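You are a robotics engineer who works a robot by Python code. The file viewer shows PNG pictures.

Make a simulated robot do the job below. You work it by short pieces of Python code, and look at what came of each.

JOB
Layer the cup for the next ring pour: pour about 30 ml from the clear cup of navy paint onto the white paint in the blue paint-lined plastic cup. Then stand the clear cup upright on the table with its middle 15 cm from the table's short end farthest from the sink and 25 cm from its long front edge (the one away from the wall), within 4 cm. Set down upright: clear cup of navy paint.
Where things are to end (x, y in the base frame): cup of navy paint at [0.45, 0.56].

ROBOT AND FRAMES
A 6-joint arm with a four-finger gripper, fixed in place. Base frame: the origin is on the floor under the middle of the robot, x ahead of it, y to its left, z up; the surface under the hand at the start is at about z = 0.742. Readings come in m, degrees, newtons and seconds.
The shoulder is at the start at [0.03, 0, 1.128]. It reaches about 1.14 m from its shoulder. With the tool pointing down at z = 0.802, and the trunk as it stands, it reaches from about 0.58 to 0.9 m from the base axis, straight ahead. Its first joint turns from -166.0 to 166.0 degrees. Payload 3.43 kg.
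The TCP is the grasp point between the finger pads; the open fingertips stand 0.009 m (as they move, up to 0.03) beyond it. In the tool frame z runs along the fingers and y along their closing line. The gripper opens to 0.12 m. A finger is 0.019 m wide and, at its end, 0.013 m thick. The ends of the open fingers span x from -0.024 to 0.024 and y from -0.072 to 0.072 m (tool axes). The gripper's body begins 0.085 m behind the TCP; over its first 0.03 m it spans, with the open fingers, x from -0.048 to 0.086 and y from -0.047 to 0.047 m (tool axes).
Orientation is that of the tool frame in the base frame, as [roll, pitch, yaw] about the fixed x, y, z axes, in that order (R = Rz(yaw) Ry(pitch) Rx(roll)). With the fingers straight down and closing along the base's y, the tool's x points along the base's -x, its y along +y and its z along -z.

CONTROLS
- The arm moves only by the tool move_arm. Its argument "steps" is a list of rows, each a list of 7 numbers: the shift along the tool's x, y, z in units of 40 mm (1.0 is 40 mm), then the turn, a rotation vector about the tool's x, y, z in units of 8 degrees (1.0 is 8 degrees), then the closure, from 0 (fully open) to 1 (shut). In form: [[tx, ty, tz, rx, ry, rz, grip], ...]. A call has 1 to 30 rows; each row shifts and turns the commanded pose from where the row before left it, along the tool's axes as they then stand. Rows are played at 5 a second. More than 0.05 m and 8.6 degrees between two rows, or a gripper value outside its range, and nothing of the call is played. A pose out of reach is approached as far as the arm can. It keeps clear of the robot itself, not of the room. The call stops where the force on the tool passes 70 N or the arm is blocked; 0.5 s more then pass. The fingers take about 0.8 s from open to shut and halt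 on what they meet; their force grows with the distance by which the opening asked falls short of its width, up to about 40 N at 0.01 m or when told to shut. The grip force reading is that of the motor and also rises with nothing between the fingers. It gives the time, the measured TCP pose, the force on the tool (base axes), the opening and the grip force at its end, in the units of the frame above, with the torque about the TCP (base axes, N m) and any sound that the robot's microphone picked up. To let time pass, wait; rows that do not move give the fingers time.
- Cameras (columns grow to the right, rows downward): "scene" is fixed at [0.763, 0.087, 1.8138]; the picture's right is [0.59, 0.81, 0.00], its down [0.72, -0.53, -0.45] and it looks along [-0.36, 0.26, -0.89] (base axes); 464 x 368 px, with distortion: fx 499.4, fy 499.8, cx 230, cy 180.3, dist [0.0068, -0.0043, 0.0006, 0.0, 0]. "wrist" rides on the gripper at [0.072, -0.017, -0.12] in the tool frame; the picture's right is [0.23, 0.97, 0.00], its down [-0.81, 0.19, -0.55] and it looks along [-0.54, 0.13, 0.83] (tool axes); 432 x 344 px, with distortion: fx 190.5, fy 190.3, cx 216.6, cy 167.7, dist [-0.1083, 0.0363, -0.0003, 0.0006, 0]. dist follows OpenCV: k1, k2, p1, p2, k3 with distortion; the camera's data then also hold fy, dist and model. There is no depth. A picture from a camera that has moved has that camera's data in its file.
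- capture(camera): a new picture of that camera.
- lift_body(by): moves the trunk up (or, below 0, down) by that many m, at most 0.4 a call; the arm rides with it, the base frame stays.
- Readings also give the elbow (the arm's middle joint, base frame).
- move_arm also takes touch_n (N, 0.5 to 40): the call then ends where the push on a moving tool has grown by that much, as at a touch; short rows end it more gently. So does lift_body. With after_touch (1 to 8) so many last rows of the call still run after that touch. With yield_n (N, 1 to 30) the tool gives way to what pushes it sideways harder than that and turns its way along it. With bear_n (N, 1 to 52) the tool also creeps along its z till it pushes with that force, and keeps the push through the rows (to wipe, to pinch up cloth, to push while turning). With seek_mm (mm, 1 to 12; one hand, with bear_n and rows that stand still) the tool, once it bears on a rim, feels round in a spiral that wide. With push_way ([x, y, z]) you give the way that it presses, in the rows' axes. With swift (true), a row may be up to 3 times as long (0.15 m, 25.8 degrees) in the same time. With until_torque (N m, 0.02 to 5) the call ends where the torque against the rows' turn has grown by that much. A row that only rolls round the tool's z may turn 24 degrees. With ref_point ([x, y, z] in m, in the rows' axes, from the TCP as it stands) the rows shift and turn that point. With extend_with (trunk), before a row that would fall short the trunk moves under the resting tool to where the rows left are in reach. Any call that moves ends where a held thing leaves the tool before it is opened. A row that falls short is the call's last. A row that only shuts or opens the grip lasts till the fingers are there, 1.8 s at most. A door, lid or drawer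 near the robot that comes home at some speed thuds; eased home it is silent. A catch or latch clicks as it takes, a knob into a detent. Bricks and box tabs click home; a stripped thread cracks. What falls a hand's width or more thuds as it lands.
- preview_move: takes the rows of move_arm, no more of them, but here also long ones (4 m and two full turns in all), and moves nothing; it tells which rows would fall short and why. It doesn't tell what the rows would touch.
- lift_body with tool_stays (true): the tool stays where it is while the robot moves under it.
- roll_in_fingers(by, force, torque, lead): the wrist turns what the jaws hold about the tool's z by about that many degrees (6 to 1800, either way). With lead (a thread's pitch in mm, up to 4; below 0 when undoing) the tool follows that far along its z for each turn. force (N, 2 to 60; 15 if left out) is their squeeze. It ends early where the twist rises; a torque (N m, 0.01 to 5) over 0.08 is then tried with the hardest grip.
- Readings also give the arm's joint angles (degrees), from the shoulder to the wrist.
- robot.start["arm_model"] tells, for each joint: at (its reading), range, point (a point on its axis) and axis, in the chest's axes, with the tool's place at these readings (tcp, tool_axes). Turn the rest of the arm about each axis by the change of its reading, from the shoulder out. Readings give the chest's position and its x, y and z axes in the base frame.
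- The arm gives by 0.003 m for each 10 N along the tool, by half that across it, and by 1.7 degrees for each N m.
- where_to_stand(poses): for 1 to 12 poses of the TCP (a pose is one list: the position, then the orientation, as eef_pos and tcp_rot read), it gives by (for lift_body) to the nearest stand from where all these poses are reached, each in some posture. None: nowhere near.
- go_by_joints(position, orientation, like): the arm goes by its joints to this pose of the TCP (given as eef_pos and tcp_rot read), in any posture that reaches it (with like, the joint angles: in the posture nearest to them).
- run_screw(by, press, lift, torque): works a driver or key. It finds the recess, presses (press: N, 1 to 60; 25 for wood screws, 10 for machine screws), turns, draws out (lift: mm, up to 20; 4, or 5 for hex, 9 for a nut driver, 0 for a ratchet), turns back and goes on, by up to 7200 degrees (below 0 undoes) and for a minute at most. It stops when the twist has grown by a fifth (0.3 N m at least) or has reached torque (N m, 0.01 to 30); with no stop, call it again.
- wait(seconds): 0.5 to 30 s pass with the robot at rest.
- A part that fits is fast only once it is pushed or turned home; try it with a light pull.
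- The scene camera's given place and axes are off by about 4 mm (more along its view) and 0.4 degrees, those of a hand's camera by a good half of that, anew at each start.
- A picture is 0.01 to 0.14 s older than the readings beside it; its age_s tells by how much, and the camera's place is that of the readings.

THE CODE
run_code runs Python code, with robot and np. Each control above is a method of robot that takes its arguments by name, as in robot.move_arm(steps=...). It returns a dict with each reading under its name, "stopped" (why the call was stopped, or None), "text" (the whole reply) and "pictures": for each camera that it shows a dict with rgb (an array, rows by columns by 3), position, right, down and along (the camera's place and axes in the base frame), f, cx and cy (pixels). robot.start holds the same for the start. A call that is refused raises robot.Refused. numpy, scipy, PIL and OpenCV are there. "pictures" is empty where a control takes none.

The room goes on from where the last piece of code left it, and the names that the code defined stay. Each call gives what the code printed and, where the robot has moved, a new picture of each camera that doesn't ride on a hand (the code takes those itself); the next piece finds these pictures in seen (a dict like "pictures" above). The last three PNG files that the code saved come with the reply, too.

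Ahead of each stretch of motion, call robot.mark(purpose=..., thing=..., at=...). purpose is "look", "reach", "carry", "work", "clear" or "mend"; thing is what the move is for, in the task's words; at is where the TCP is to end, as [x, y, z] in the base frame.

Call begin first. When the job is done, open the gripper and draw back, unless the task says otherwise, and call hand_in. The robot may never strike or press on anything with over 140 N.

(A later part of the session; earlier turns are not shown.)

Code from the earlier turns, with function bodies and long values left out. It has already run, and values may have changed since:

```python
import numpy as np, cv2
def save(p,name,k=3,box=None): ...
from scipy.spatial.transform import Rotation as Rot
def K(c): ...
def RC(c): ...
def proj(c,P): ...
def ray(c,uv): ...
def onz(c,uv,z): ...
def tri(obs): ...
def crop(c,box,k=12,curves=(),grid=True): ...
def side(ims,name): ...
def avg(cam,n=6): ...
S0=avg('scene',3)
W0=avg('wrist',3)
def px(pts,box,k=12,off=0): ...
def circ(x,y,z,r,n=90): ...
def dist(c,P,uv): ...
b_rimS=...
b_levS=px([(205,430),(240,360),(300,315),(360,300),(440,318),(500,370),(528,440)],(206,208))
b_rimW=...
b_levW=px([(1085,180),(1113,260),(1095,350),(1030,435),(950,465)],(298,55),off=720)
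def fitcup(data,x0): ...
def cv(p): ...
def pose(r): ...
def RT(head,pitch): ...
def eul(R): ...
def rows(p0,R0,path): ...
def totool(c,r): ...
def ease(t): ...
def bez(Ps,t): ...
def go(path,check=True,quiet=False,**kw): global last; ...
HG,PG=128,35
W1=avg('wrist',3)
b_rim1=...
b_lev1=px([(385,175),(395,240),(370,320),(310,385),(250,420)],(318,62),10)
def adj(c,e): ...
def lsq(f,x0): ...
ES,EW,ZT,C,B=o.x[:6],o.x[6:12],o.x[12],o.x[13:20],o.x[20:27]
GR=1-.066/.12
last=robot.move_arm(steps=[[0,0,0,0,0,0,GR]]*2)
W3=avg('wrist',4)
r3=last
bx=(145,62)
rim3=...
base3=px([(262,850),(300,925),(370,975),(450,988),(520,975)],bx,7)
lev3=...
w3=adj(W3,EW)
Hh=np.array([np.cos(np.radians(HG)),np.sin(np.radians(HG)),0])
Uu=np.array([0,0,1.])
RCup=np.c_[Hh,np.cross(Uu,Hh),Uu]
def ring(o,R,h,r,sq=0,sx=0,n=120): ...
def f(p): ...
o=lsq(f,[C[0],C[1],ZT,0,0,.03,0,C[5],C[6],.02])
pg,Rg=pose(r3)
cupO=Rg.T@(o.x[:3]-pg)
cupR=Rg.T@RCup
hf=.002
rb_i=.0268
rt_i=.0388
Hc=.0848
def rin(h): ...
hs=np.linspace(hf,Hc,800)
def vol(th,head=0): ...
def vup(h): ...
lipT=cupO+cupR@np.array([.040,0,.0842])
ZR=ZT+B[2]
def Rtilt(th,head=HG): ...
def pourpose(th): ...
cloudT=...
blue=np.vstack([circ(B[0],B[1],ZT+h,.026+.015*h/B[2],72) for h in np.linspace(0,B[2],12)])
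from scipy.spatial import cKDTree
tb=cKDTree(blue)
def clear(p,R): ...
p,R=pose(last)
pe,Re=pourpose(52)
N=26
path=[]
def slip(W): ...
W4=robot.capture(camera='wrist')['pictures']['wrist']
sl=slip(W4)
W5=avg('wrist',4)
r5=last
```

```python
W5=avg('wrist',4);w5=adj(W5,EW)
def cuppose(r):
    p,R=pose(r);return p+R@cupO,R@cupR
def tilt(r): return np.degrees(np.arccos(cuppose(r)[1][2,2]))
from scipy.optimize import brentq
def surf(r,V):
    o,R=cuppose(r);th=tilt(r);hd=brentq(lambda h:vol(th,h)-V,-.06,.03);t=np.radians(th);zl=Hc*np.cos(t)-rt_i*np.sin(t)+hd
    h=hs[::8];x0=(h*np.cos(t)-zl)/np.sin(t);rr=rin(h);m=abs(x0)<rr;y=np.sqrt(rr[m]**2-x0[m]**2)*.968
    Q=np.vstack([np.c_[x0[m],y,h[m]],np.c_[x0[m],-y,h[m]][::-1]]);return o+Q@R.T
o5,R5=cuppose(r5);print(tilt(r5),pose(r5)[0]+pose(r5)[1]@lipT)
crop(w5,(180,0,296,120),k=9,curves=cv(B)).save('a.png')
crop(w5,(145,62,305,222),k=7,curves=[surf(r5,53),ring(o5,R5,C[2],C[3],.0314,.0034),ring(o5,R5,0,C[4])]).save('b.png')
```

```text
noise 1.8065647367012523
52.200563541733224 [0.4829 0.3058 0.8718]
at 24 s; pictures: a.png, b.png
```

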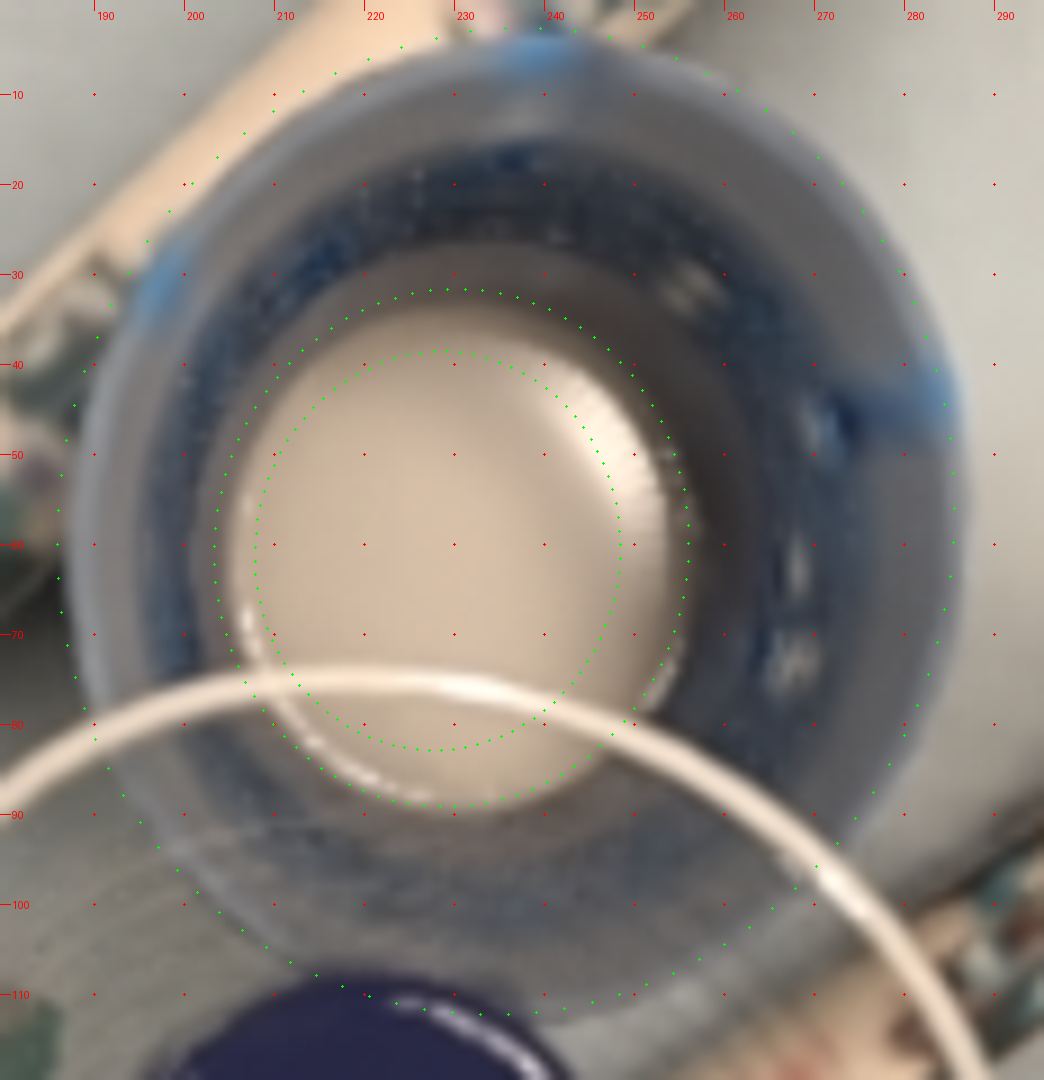

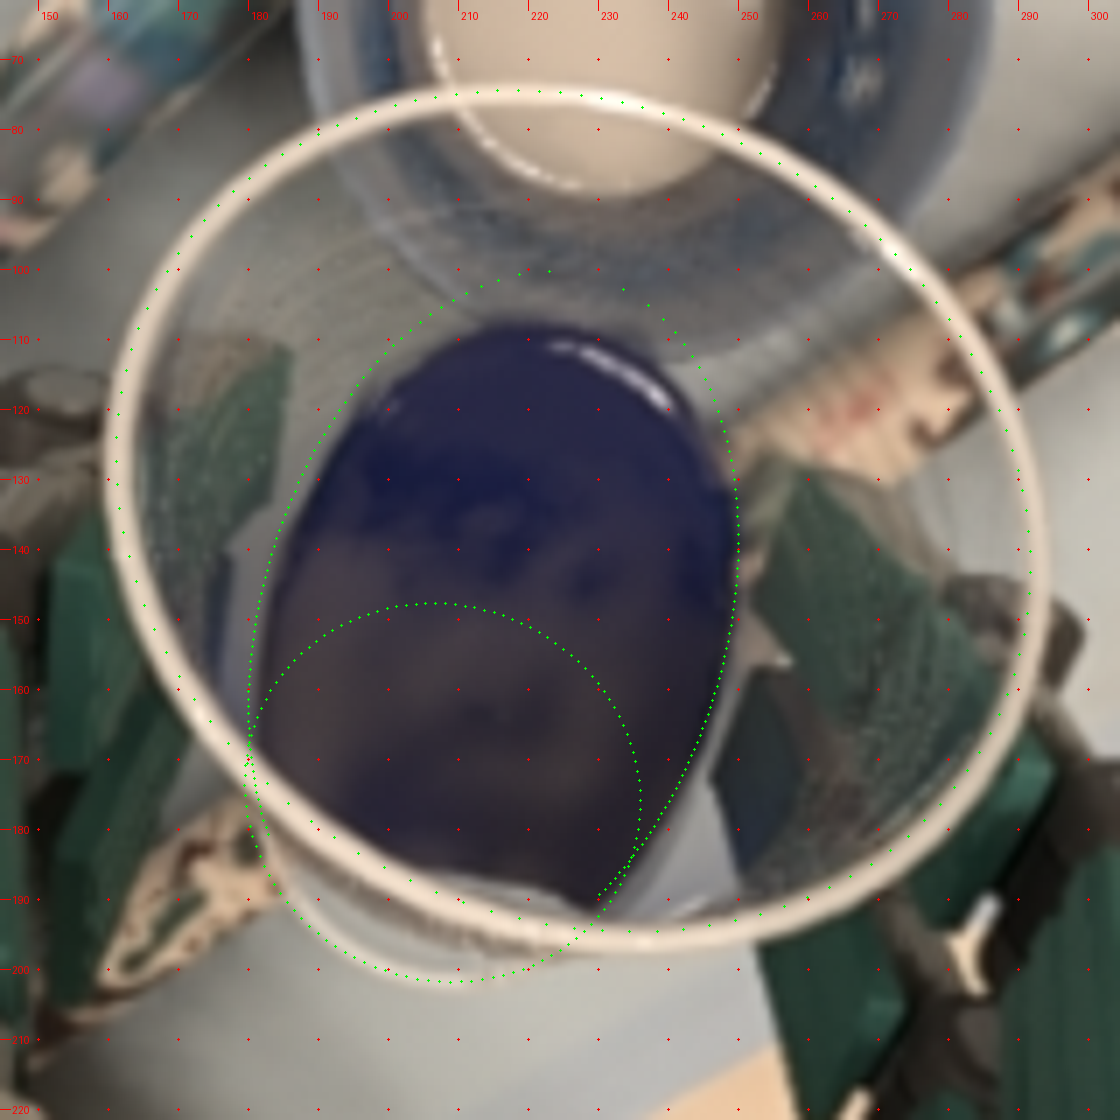

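```python
W6=avg('wrist',4);w6=adj(W6,EW)
bx=(145,62)
out5=px([(530,321),(600,335),(665,375),(710,440),(738,540),(733,660),(700,760),(655,850),(455,340),(390,395),(335,470),(290,560),(265,660)],bx,7)
ch5=px([(440,872),(500,880),(560,893)],bx,7)
def surf2(o,R,V,th,sq=.032):
    hd=brentq(lambda h:vol(th,h)-V,-.07,.05);t=np.radians(th);zl=Hc*np.cos(t)-rt_i*np.sin(t)+hd
    k=(rt_i-rb_i)/(Hc-hf);r0=rb_i-k*hf;a=np.linspace(-np.pi,np.pi,240)
    h=(zl+r0*np.cos(a)*np.sin(t))/(np.cos(t)-k*np.cos(a)*np.sin(t));m=(h>hf);a=a[m];h=np.minimum(h[m],Hc);rr=rin(h)
    Q=np.c_[rr*np.cos(a),rr*np.sin(a)*(1-sq),h];xf=(hf*np.cos(t)-zl)/np.sin(t)
    ch=np.c_[np.full(20,xf),np.linspace(-.02,.02,20),np.full(20,hf)]
    return o+Q@R.T,o+ch@R.T
for free in (0,1):
    def f(p):
        th=p[1]*100 if free else tilt(r5)
        s,c=surf2(o5,R5,p[0]*100,th);return np.r_[dist(w5,s,out5),abs(dist(w5,c,ch5))*free]
    o=lsq(f,[.48,.52]);print(o.x,o.fun)
    if not free: V1=o.x[0]*100
crop(w6,(145,62,305,222),k=7,curves=[*surf2(o5,R5,V1,tilt(r5)),*surf2(o5,R5,o.x[0]*100,o.x[1]*100)]).save('b.png')
for W_ in (W5,W6): print(W_['rgb'][100:115,222,1])
```

```text
noise 5.714084871304454
Traceback (most recent call last):
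  File "code15", line 17, in <module>
    o=lsq(f,[.48,.52]);print(o.x,o.fun)
  File "code8", line 28, in lsq
    return least_squares(f,x0,jac=J,x_scale=.01,max_nfev=20)
  File "code15", line 16, in f
    s,c=surf2(o5,R5,p[0]*100,th);return np.r_[dist(w5,s,out5),abs(dist(w5,c,ch5))*free]
        ~~~~~^^^^^^^^^^^^^^^^^^^
  File "code15", line 7, in surf2
    hd=brentq(lambda h:vol(th,h)-V,-.07,.05);t=np.radians(th);zl=Hc*np.cos(t)-rt_i*np.sin(t)+hd
ValueError: f(a) and f(b) must have different signs
at 29 s; pictures: none, as the robot has not moved
```

```python
def err(V,th):
    s,c=surf2(o5,R5,V,th);return np.sqrt(np.mean(dist(w5,s,out5)**2)),np.mean(abs(dist(w5,c,ch5)))
for th in (44,46,48,50,52.2):
    print(th,[(V,*[round(float(e),1) for e in err(V,th)]) for V in range(38,62,3)])
crop(w6,(145,62,305,222),k=7,curves=[*surf2(o5,R5,44,52.2)]).save('b.png')
for W_ in (W5,W6): print(W_['rgb'][100:115,222,1])
```

```text
44 [(38, 6.4, 0.2), (41, 5.5, 1.2), (44, 4.7, 2.5), (47, 3.9, 3.8), (50, 3.1, 5.1), (53, 2.5, 6.3), (56, 1.9, 7.5), (59, 1.7, 8.7)]
46 [(38, 5.4, 1.6), (41, 4.5, 0.3), (44, 3.7, 0.9), (47, 2.9, 2.1), (50, 2.2, 3.3), (53, 1.7, 4.5), (56, 1.6, 5.6), (59, 1.9, 6.7)]
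48 [(38, 4.4, 3.0), (41, 3.5, 1.8), (44, 2.7, 0.6), (47, 2.0, 0.6), (50, 1.6, 1.7), (53, 1.7, 2.8), (56, 2.1, 3.8), (59, 2.8, 4.9)]
50 [(38, 3.4, 4.4), (41, 2.6, 3.2), (44, 1.9, 2.1), (47, 1.7, 1.0), (50, 1.9, 0.1), (53, 2.5, 1.1), (56, 3.3, 2.1), (59, 4.0, 3.1)]
52.2 [(38, 2.5, 5.9), (41, 2.0, 4.8), (44, 2.0, 3.7), (47, 2.5, 2.6), (50, 3.2, 1.6), (53, 4.0, 0.7), (56, 4.8, 0.3), (59, 5.6, 1.2)]
[ 81.25  82.25  92.5  105.25 112.75 106.5   96.25  80.75  56.75  41.    41.25  49.5   44.5   40.75  40.25]
[ 78.75  80.    90.   102.75 109.75 106.25  99.    84.    57.5   39.25  44.25  58.75  45.5   38.5   39.25]
at 29 s; pictures: b.png
```

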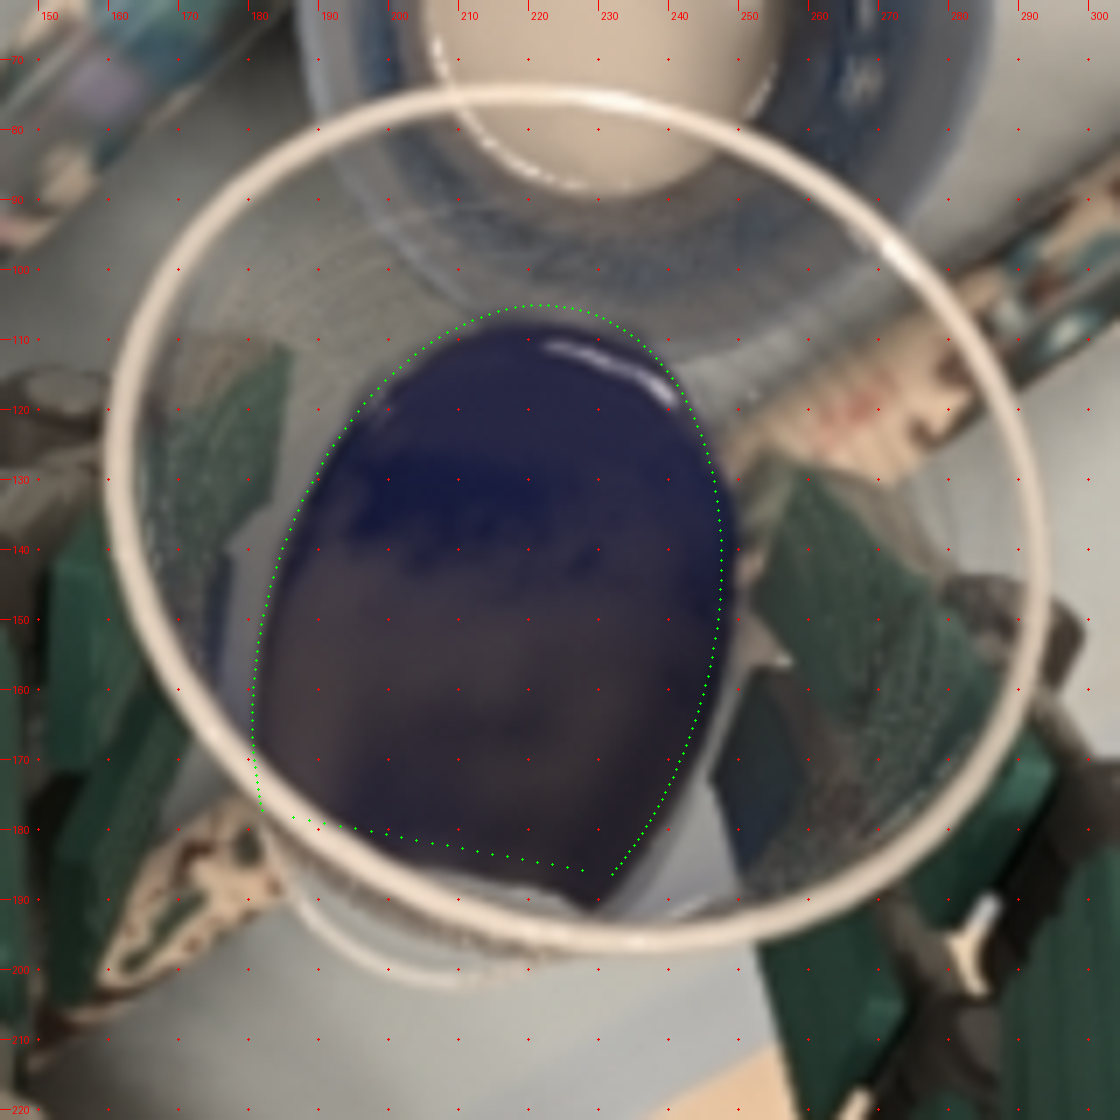

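```python
def pourpose(th):
    R=Rtilt(th);off=np.interp(th,[52,64],[.008,.003])
    lip=np.array([B[0]+.0007,B[1]+.0005,ZR+.013+.036*np.tan(np.radians(max(82-th,6)))])-off*Hh
    return lip-R@lipT,R
robot.mark(purpose='work',thing='pour navy paint into the blue paint-lined cup',at=[float(v) for v in pourpose(71)[0]])
go([(*pourpose(t),GR) for t in (53.5,56,58.5,61,63,65,66.5,68,69,70,70.6,71)],check=False)
print(tilt(last))
log=[]
def snap():
    r=robot.capture(camera='wrist');c=r['pictures']['wrist'];log.append((last['time_s'],last,c));return c
snap()
for i in range(2):
    last=robot.wait(seconds=1.0);snap();print(last['time_s'],last.get('mean force'))
side([crop(l[2],(160,0,300,210),k=4) for l in log],'a.png')
```

```text
time_s: 31.5
eef_pos: [0.5117, 0.2698, 0.8893]
tcp_rot: [179.8, 15.2, 127.6]
force: [-0.7, 0.0, -0.7]
torque: [0.0, -0.03, 0.03]
opening: 0.0691
grasp_force: 7.8
joint angles: [-35.9, 25.2, 0.0, 136.3, -15.3, 89.2, 88.4]
elbow: [0.1757, 0.1062, 1.4034]
joints allow a turn about the tool's z of: [80.0, -260.0]
trunk travel left (down, up): [-0.014, 0.526]
chest position: [0.0022, 0.0019, 1.0257]
chest axes: [[1.0, 0.0, -0.0024], [0.0, 1.0, -0.0021], [0.0024, 0.0021, 1.0]]
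70.60045628651956
33.3 [-0.05, 0.06, -0.24]
35.2 [0.01, 0.21, -0.7]
at 36 s; pictures: scene, a.png
```

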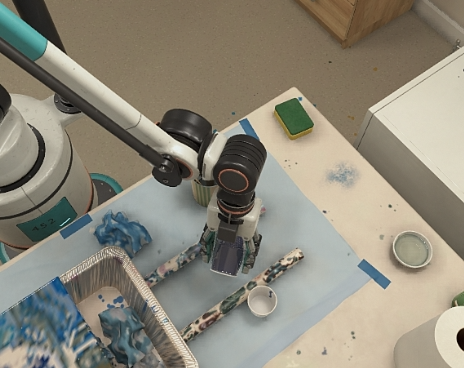

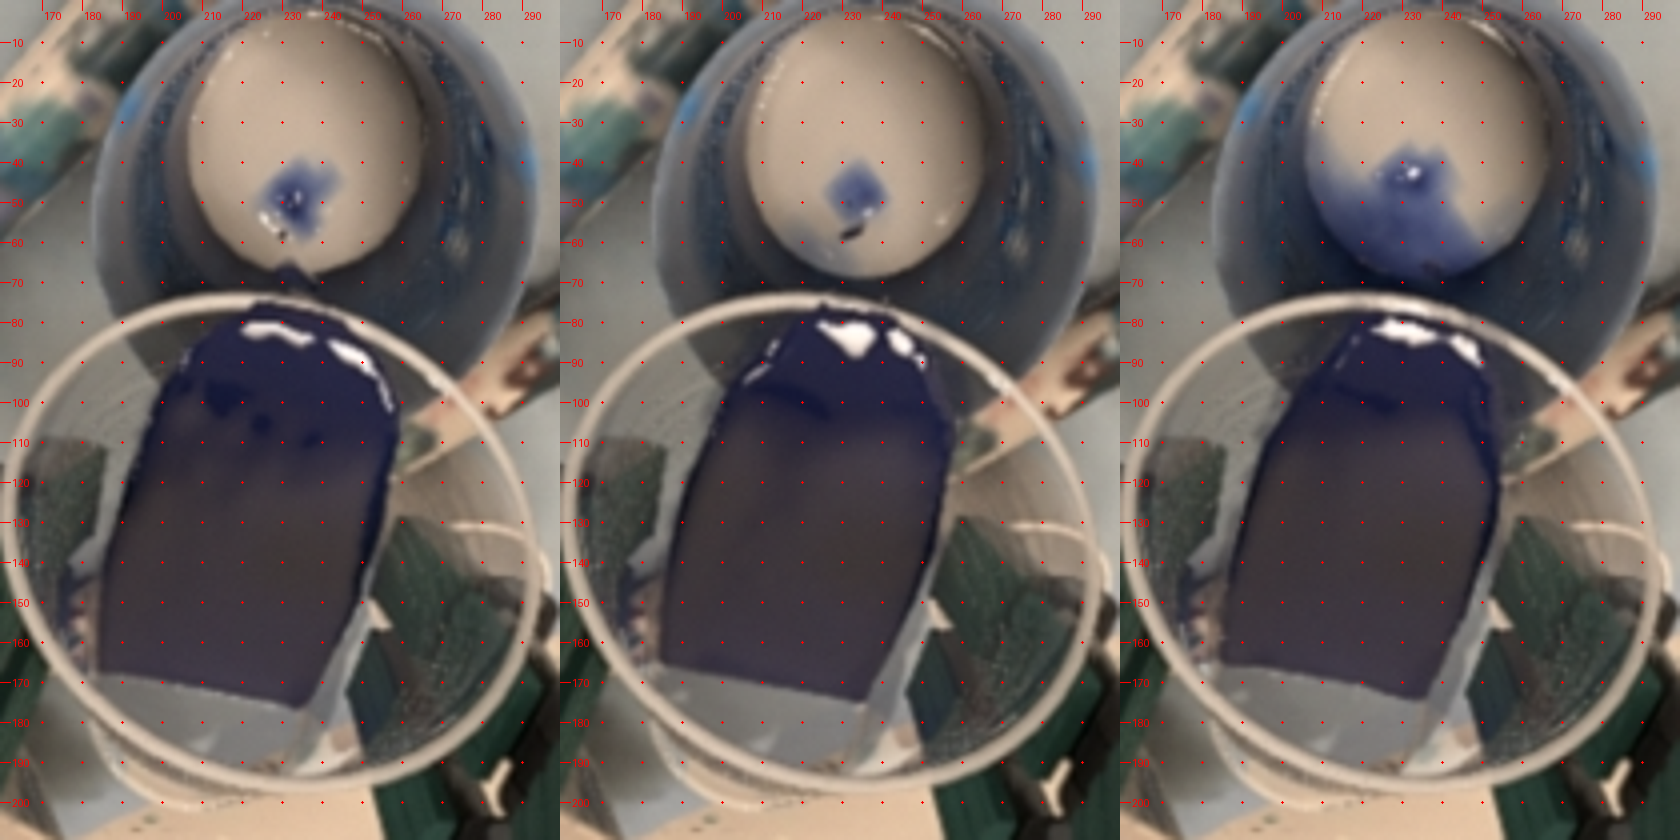

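```python
c=snap();r7=last;w7=adj(c,EW);o7,R7=cuppose(r7);print(tilt(r7))
side([crop(w7,(160,0,300,210),k=6,grid=False),crop(w7,(160,0,300,210),k=6,curves=[*surf2(o7,R7,40,70.6),surf2(o7,R7,30,70.6)[1],surf2(o7,R7,20,70.6)[1],cv(B)[2]])],'a.png')
save(c,'w.png')
```

```text
70.60045628651956
at 40 s; pictures: a.png, w.png
```

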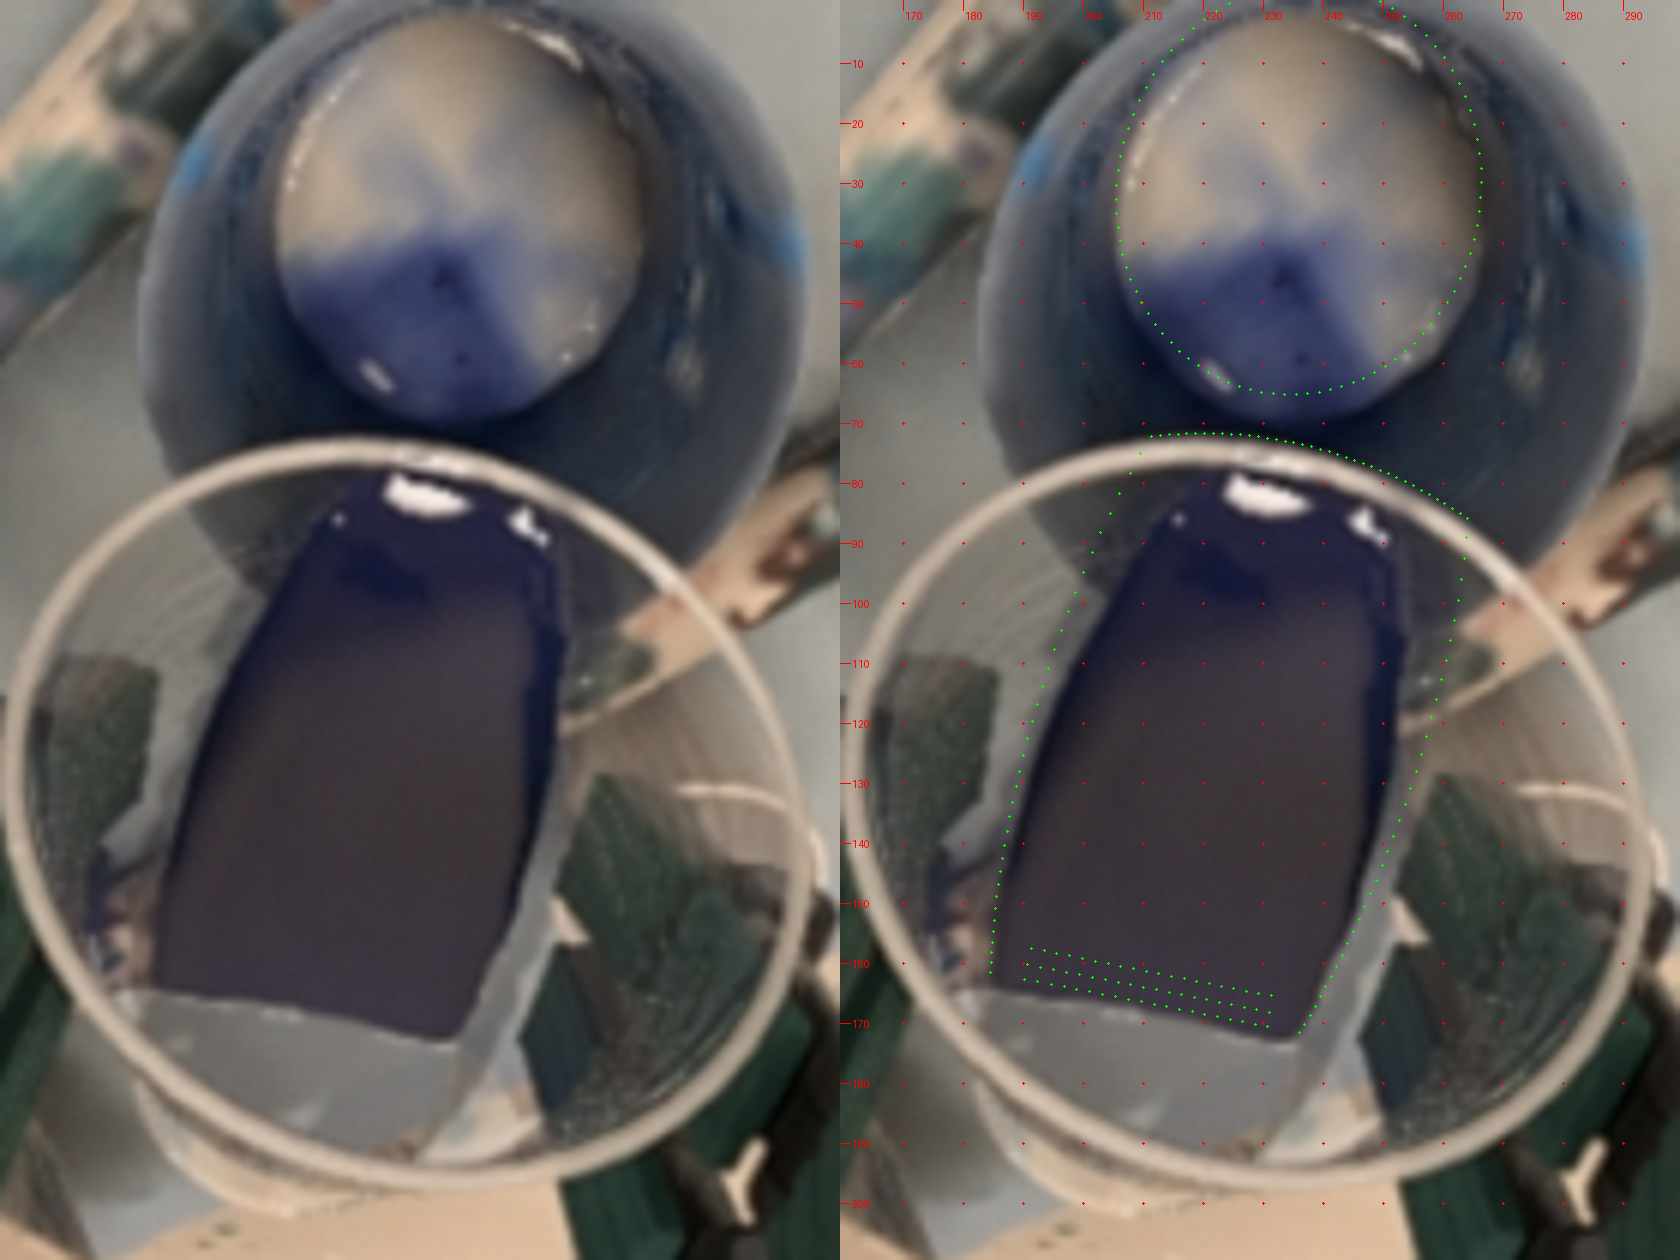

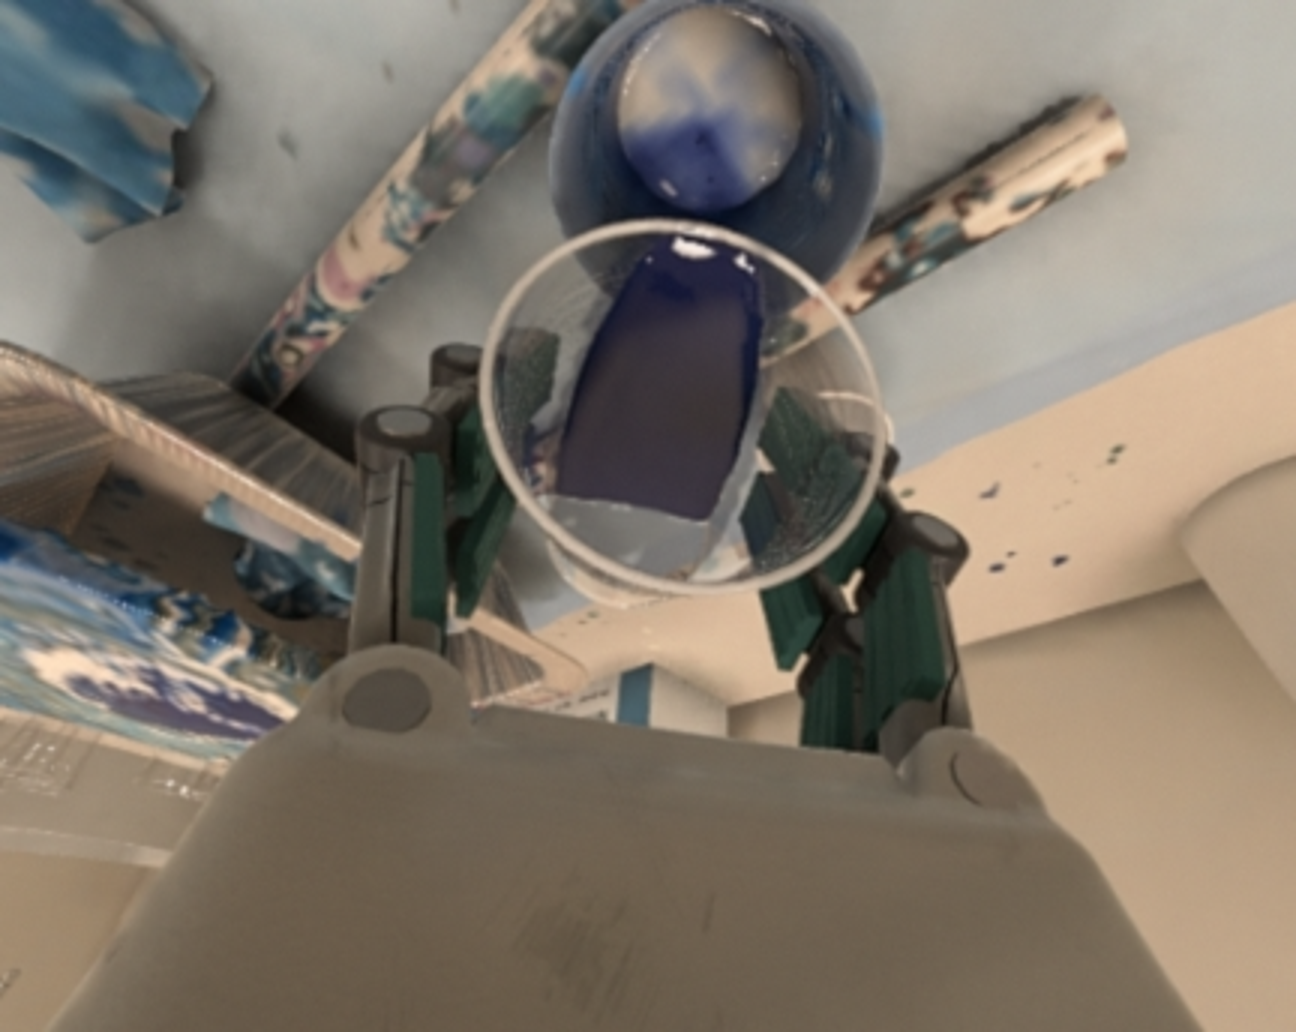

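```python
br5=px([(540,36),(700,70),(830,165),(920,290),(965,430),(968,560),(930,700),(68,560),(78,400),(130,280),(230,160),(370,68)],(180,0),9)
bl5=px([(228,570),(240,470),(280,380),(350,320),(450,300),(550,318),(640,390),(685,490),(690,590),(660,700),(580,780),(480,810),(380,795),(300,745),(245,660)],(180,0),9)
br7=px([(140,330),(160,210),(215,115),(300,40),(620,25),(720,100),(785,200),(808,300),(790,420),(740,510),(155,440)],(160,0),6)
bl7=px([(277,220),(290,140),(330,70),(400,22),(480,10),(560,35),(620,110),(642,200),(632,300),(590,370),(520,410),(440,422),(360,390),(300,320)],(160,0),6)
def fitblue(w,br,bl,rr=None):
    o=lsq(lambda p:dist(w,circ(p[0],p[1],ZR,rr or p[2]),br),[B[0],B[1],.04]);x,y,r=o.x
    o2=lsq(lambda p:dist(w,circ(x,y,ZT+p[0],p[1]),bl),[.03,.03])
    o3=lsq(lambda p:dist(w,circ(x,y,ZT+p[0],.0292+.14*(p[0]-.028)),bl),[.03])
    print(o.x,round(np.std(o.fun),2),'free',o2.x,round(np.std(o2.fun),2),'cone',o3.x,round(np.std(o3.fun),2));return x,y,o3.x[0]
fitblue(w5,br5,bl5);fitblue(w7,br7,bl7);fitblue(w7,br7,bl7,.0402)
fitblue(adj(S0,ES),b_rimS,b_levS);fitblue(adj(W0,EW),b_rimW,b_levW);fitblue(adj(W1,EW),b_rim1,b_lev1)
c=snap()
side([crop(l[2],(195,0,275,100),k=7) for l in (log[0],log[2],log[-1])],'a.png')
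```

```text
[0.4794 0.3131 0.0408] 0.38 free [0.0297 0.0297] 0.53 cone [0.0305] 0.53
[0.4819 0.3099 0.0405] 0.85 free [0.0254 0.0314] 0.77 cone [0.0326] 1.69
[0.4816 0.3102 0.04  ] 0.87 free [0.0269 0.0312] 0.74 cone [0.033] 1.46
[0.4779 0.3128 0.0398] 0.12 free [0.0274 0.0298] 0.2 cone [0.0291] 0.22
[0.4786 0.3124 0.0404] 0.31 free [0.0306 0.0299] 0.23 cone [0.0312] 0.23
[0.4782 0.313  0.0405] 0.22 free [0.0291 0.0288] 0.17 cone [0.0283] 0.17
at 43 s; pictures: a.png
```

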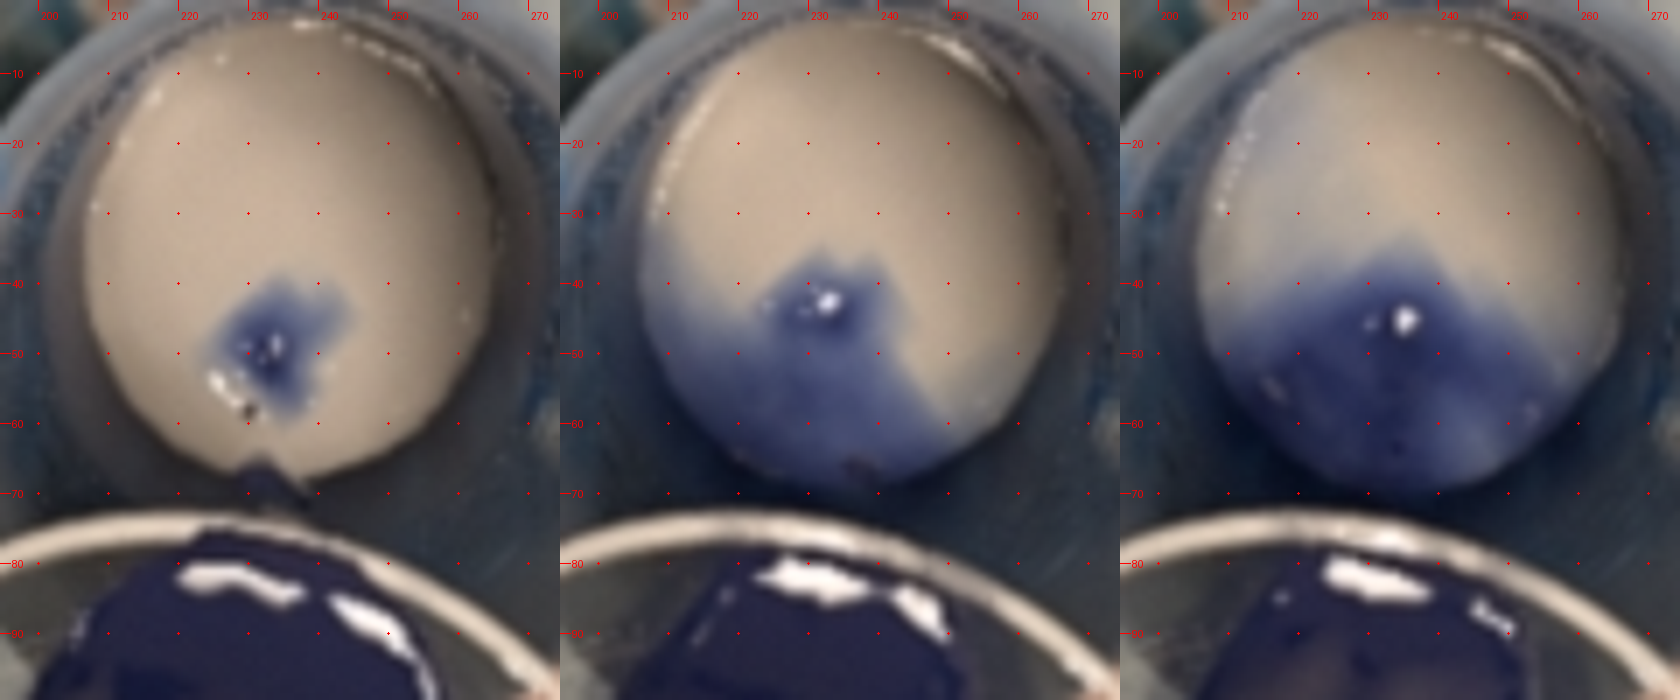

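```python
out7=px([(156,960),(170,870),(200,760),(245,650),(300,550),(560,570),(563,660),(555,780),(520,900),(480,1000)],(160,0),6)
ch7=px([(220,997),(300,1012),(400,1036)],(160,0),6)
def gridfit(w,o_,R_,out,ch,ths,Vs):
    res=[]
    for th in ths:
        for V in Vs:
            s,c=surf2(o_,R_,V,th);a=np.sqrt(np.mean(dist(w,s,out)**2));b=np.mean(abs(dist(w,c,ch)));res.append((round(float(a*a+b*b),2),V,th,round(float(a),2),round(float(b),2)))
    print(sorted(res)[:4])
gridfit(w7,o7,R7,out7,ch7,range(62,73),range(24,46))
out_0=px([(98,660),(108,570),(135,480),(160,400),(398,420),(385,520),(350,620)],(160,0),4);ch_0=px([(140,680),(200,688),(270,702)],(160,0),4)
gridfit(w7,o7,R7,out_0,ch_0,range(60,73),range(30,56))
gridfit(w5,o5,R5,out5,ch5,range(45,54),range(40,56))
print(vol(70.6),vol(67))
```

```text
[(1.33, 35, 67, 1.0, 0.58), (1.36, 34, 67, 0.81, 0.84), (1.43, 35, 66, 1.14, 0.36), (1.53, 36, 66, 1.15, 0.45)]
[(1.32, 46, 66, 1.06, 0.43), (1.42, 45, 66, 0.99, 0.67), (1.46, 47, 66, 1.18, 0.29), (1.82, 46, 65, 1.27, 0.46)]
[(2.67, 48, 49, 1.63, 0.15), (2.82, 49, 49, 1.6, 0.5), (2.97, 47, 49, 1.71, 0.22), (3.34, 48, 50, 1.72, 0.62)]
22.811122005348096 34.8171273936821
at 43 s; pictures: none, as the robot has not moved
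```

```python
go([(*pourpose(t),GR) for t in (71.5,73,74.4,75.2)],check=False)
print(tilt(last));n0=len(log)
snap()
for i in range(2):
    last=robot.wait(seconds=1.0);c=snap();print(last['time_s'],tilt(last))
r8=last;w8=adj(c,EW);o8,R8=cuppose(r8)
side([crop(l[2],(160,0,300,210),k=4) for l in log[n0:]],'a.png')
side([crop(w8,(160,0,300,210),k=6,grid=False),crop(w8,(160,0,300,210),k=6,curves=[*surf2(o8,R8,20,71.5),cv(B)[2]])],'b.png')
```

```text
time_s: 47.7
eef_pos: [0.5099, 0.2719, 0.8889]
tcp_rot: [179.8, 20.3, 128.2]
force: [-0.9, 0.0, -0.4]
torque: [0.03, -0.01, 0.02]
opening: 0.0691
grasp_force: 8.2
joint angles: [-38.3, 25.9, 0.0, 137.3, -20.3, 89.8, 90.2]
elbow: [0.1715, 0.1123, 1.4011]
joints allow a turn about the tool's z of: [80.0, -260.0]
trunk travel left (down, up): [-0.014, 0.526]
chest position: [0.0022, 0.002, 1.0257]
chest axes: [[1.0, 0.0, -0.0023], [0.0, 1.0, -0.0022], [0.0023, 0.0022, 1.0]]
75.70043165612012
49.7 75.70043165612012
51.5 75.70043165612012
at 52 s; pictures: scene, a.png, b.png
```

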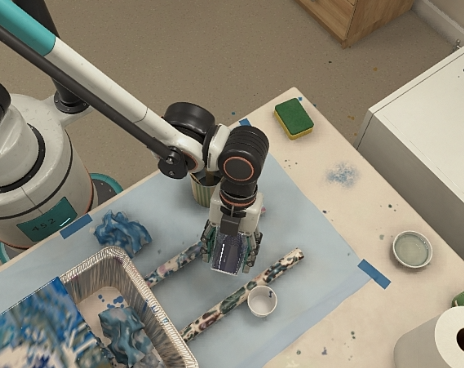

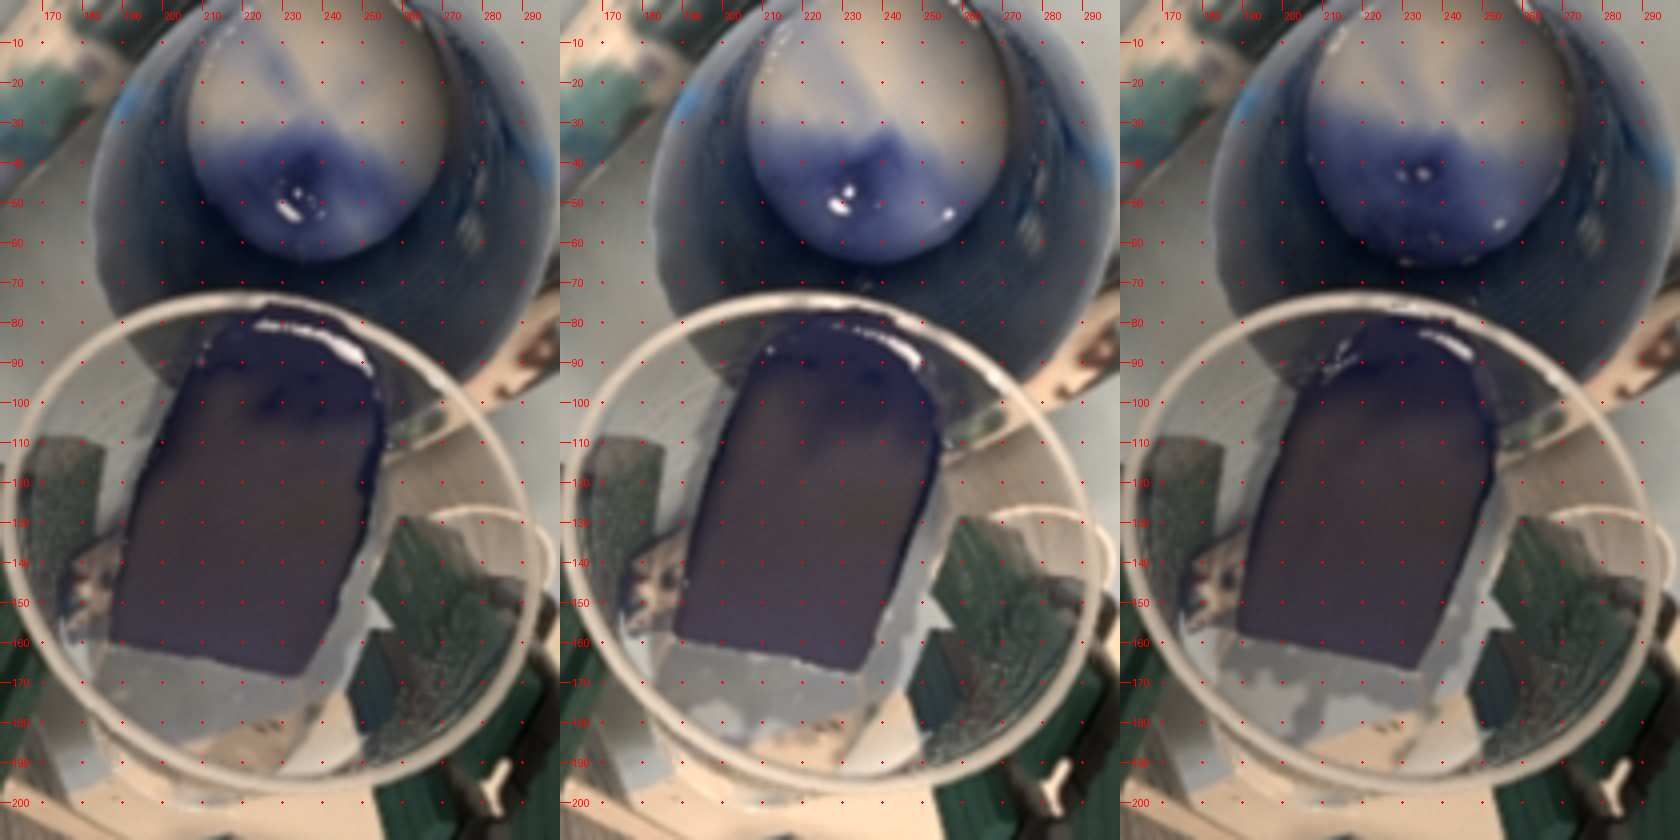

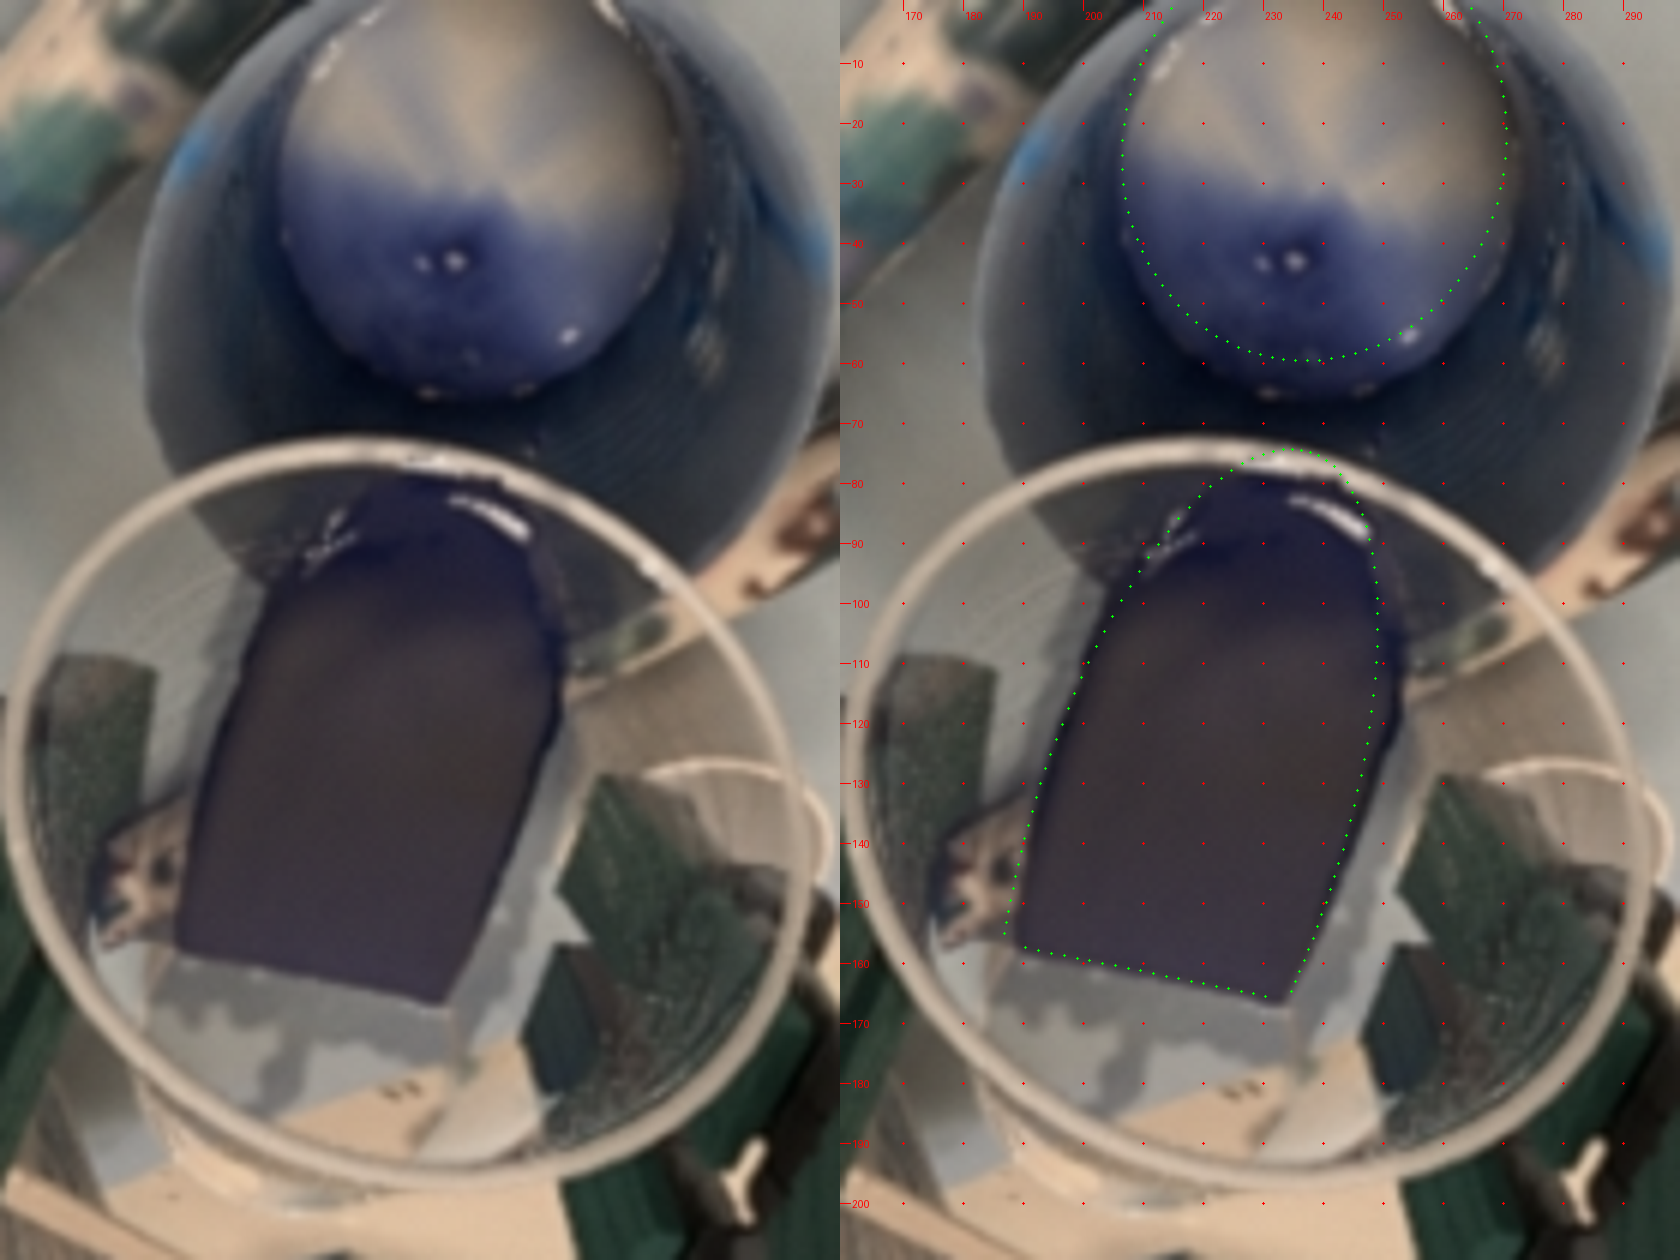

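```python
go([(*pourpose(t),GR) for t in (73,68,62,57,53.5,52)],check=False)
print(tilt(last))
last=robot.wait(seconds=1.0)
W9=avg('wrist',3);r9=last;w9=adj(W9,EW);o9,R9=cuppose(r9)
side([crop(w5,(180,0,296,120),k=7),crop(w9,(180,0,296,120),k=7)],'a.png')
crop(w9,(145,62,305,222),k=7,curves=[*surf2(o9,R9,20,49)]).save('b.png');save(W9,'w.png')
```

```text
time_s: 57.4
eef_pos: [0.5204, 0.2591, 0.8846]
tcp_rot: [-179.6, -3.6, 127.9]
force: [-0.4, -1.0, 0.0]
torque: [0.04, 0.02, 0.02]
opening: 0.0691
grasp_force: 8.0
joint angles: [-26.3, 26.2, 0.0, 135.0, 3.5, 90.9, 78.4]
elbow: [0.1931, 0.0837, 1.4001]
joints allow a turn about the tool's z of: [90.0, -250.0]
trunk travel left (down, up): [-0.014, 0.526]
chest position: [0.0025, 0.0016, 1.0257]
chest axes: [[1.0, 0.0, -0.0026], [0.0, 1.0, -0.0018], [0.0026, 0.0018, 1.0]]
51.80056638892372
noise 3.1279253876823843
at 60 s; pictures: scene, a.png, b.png, w.png
```

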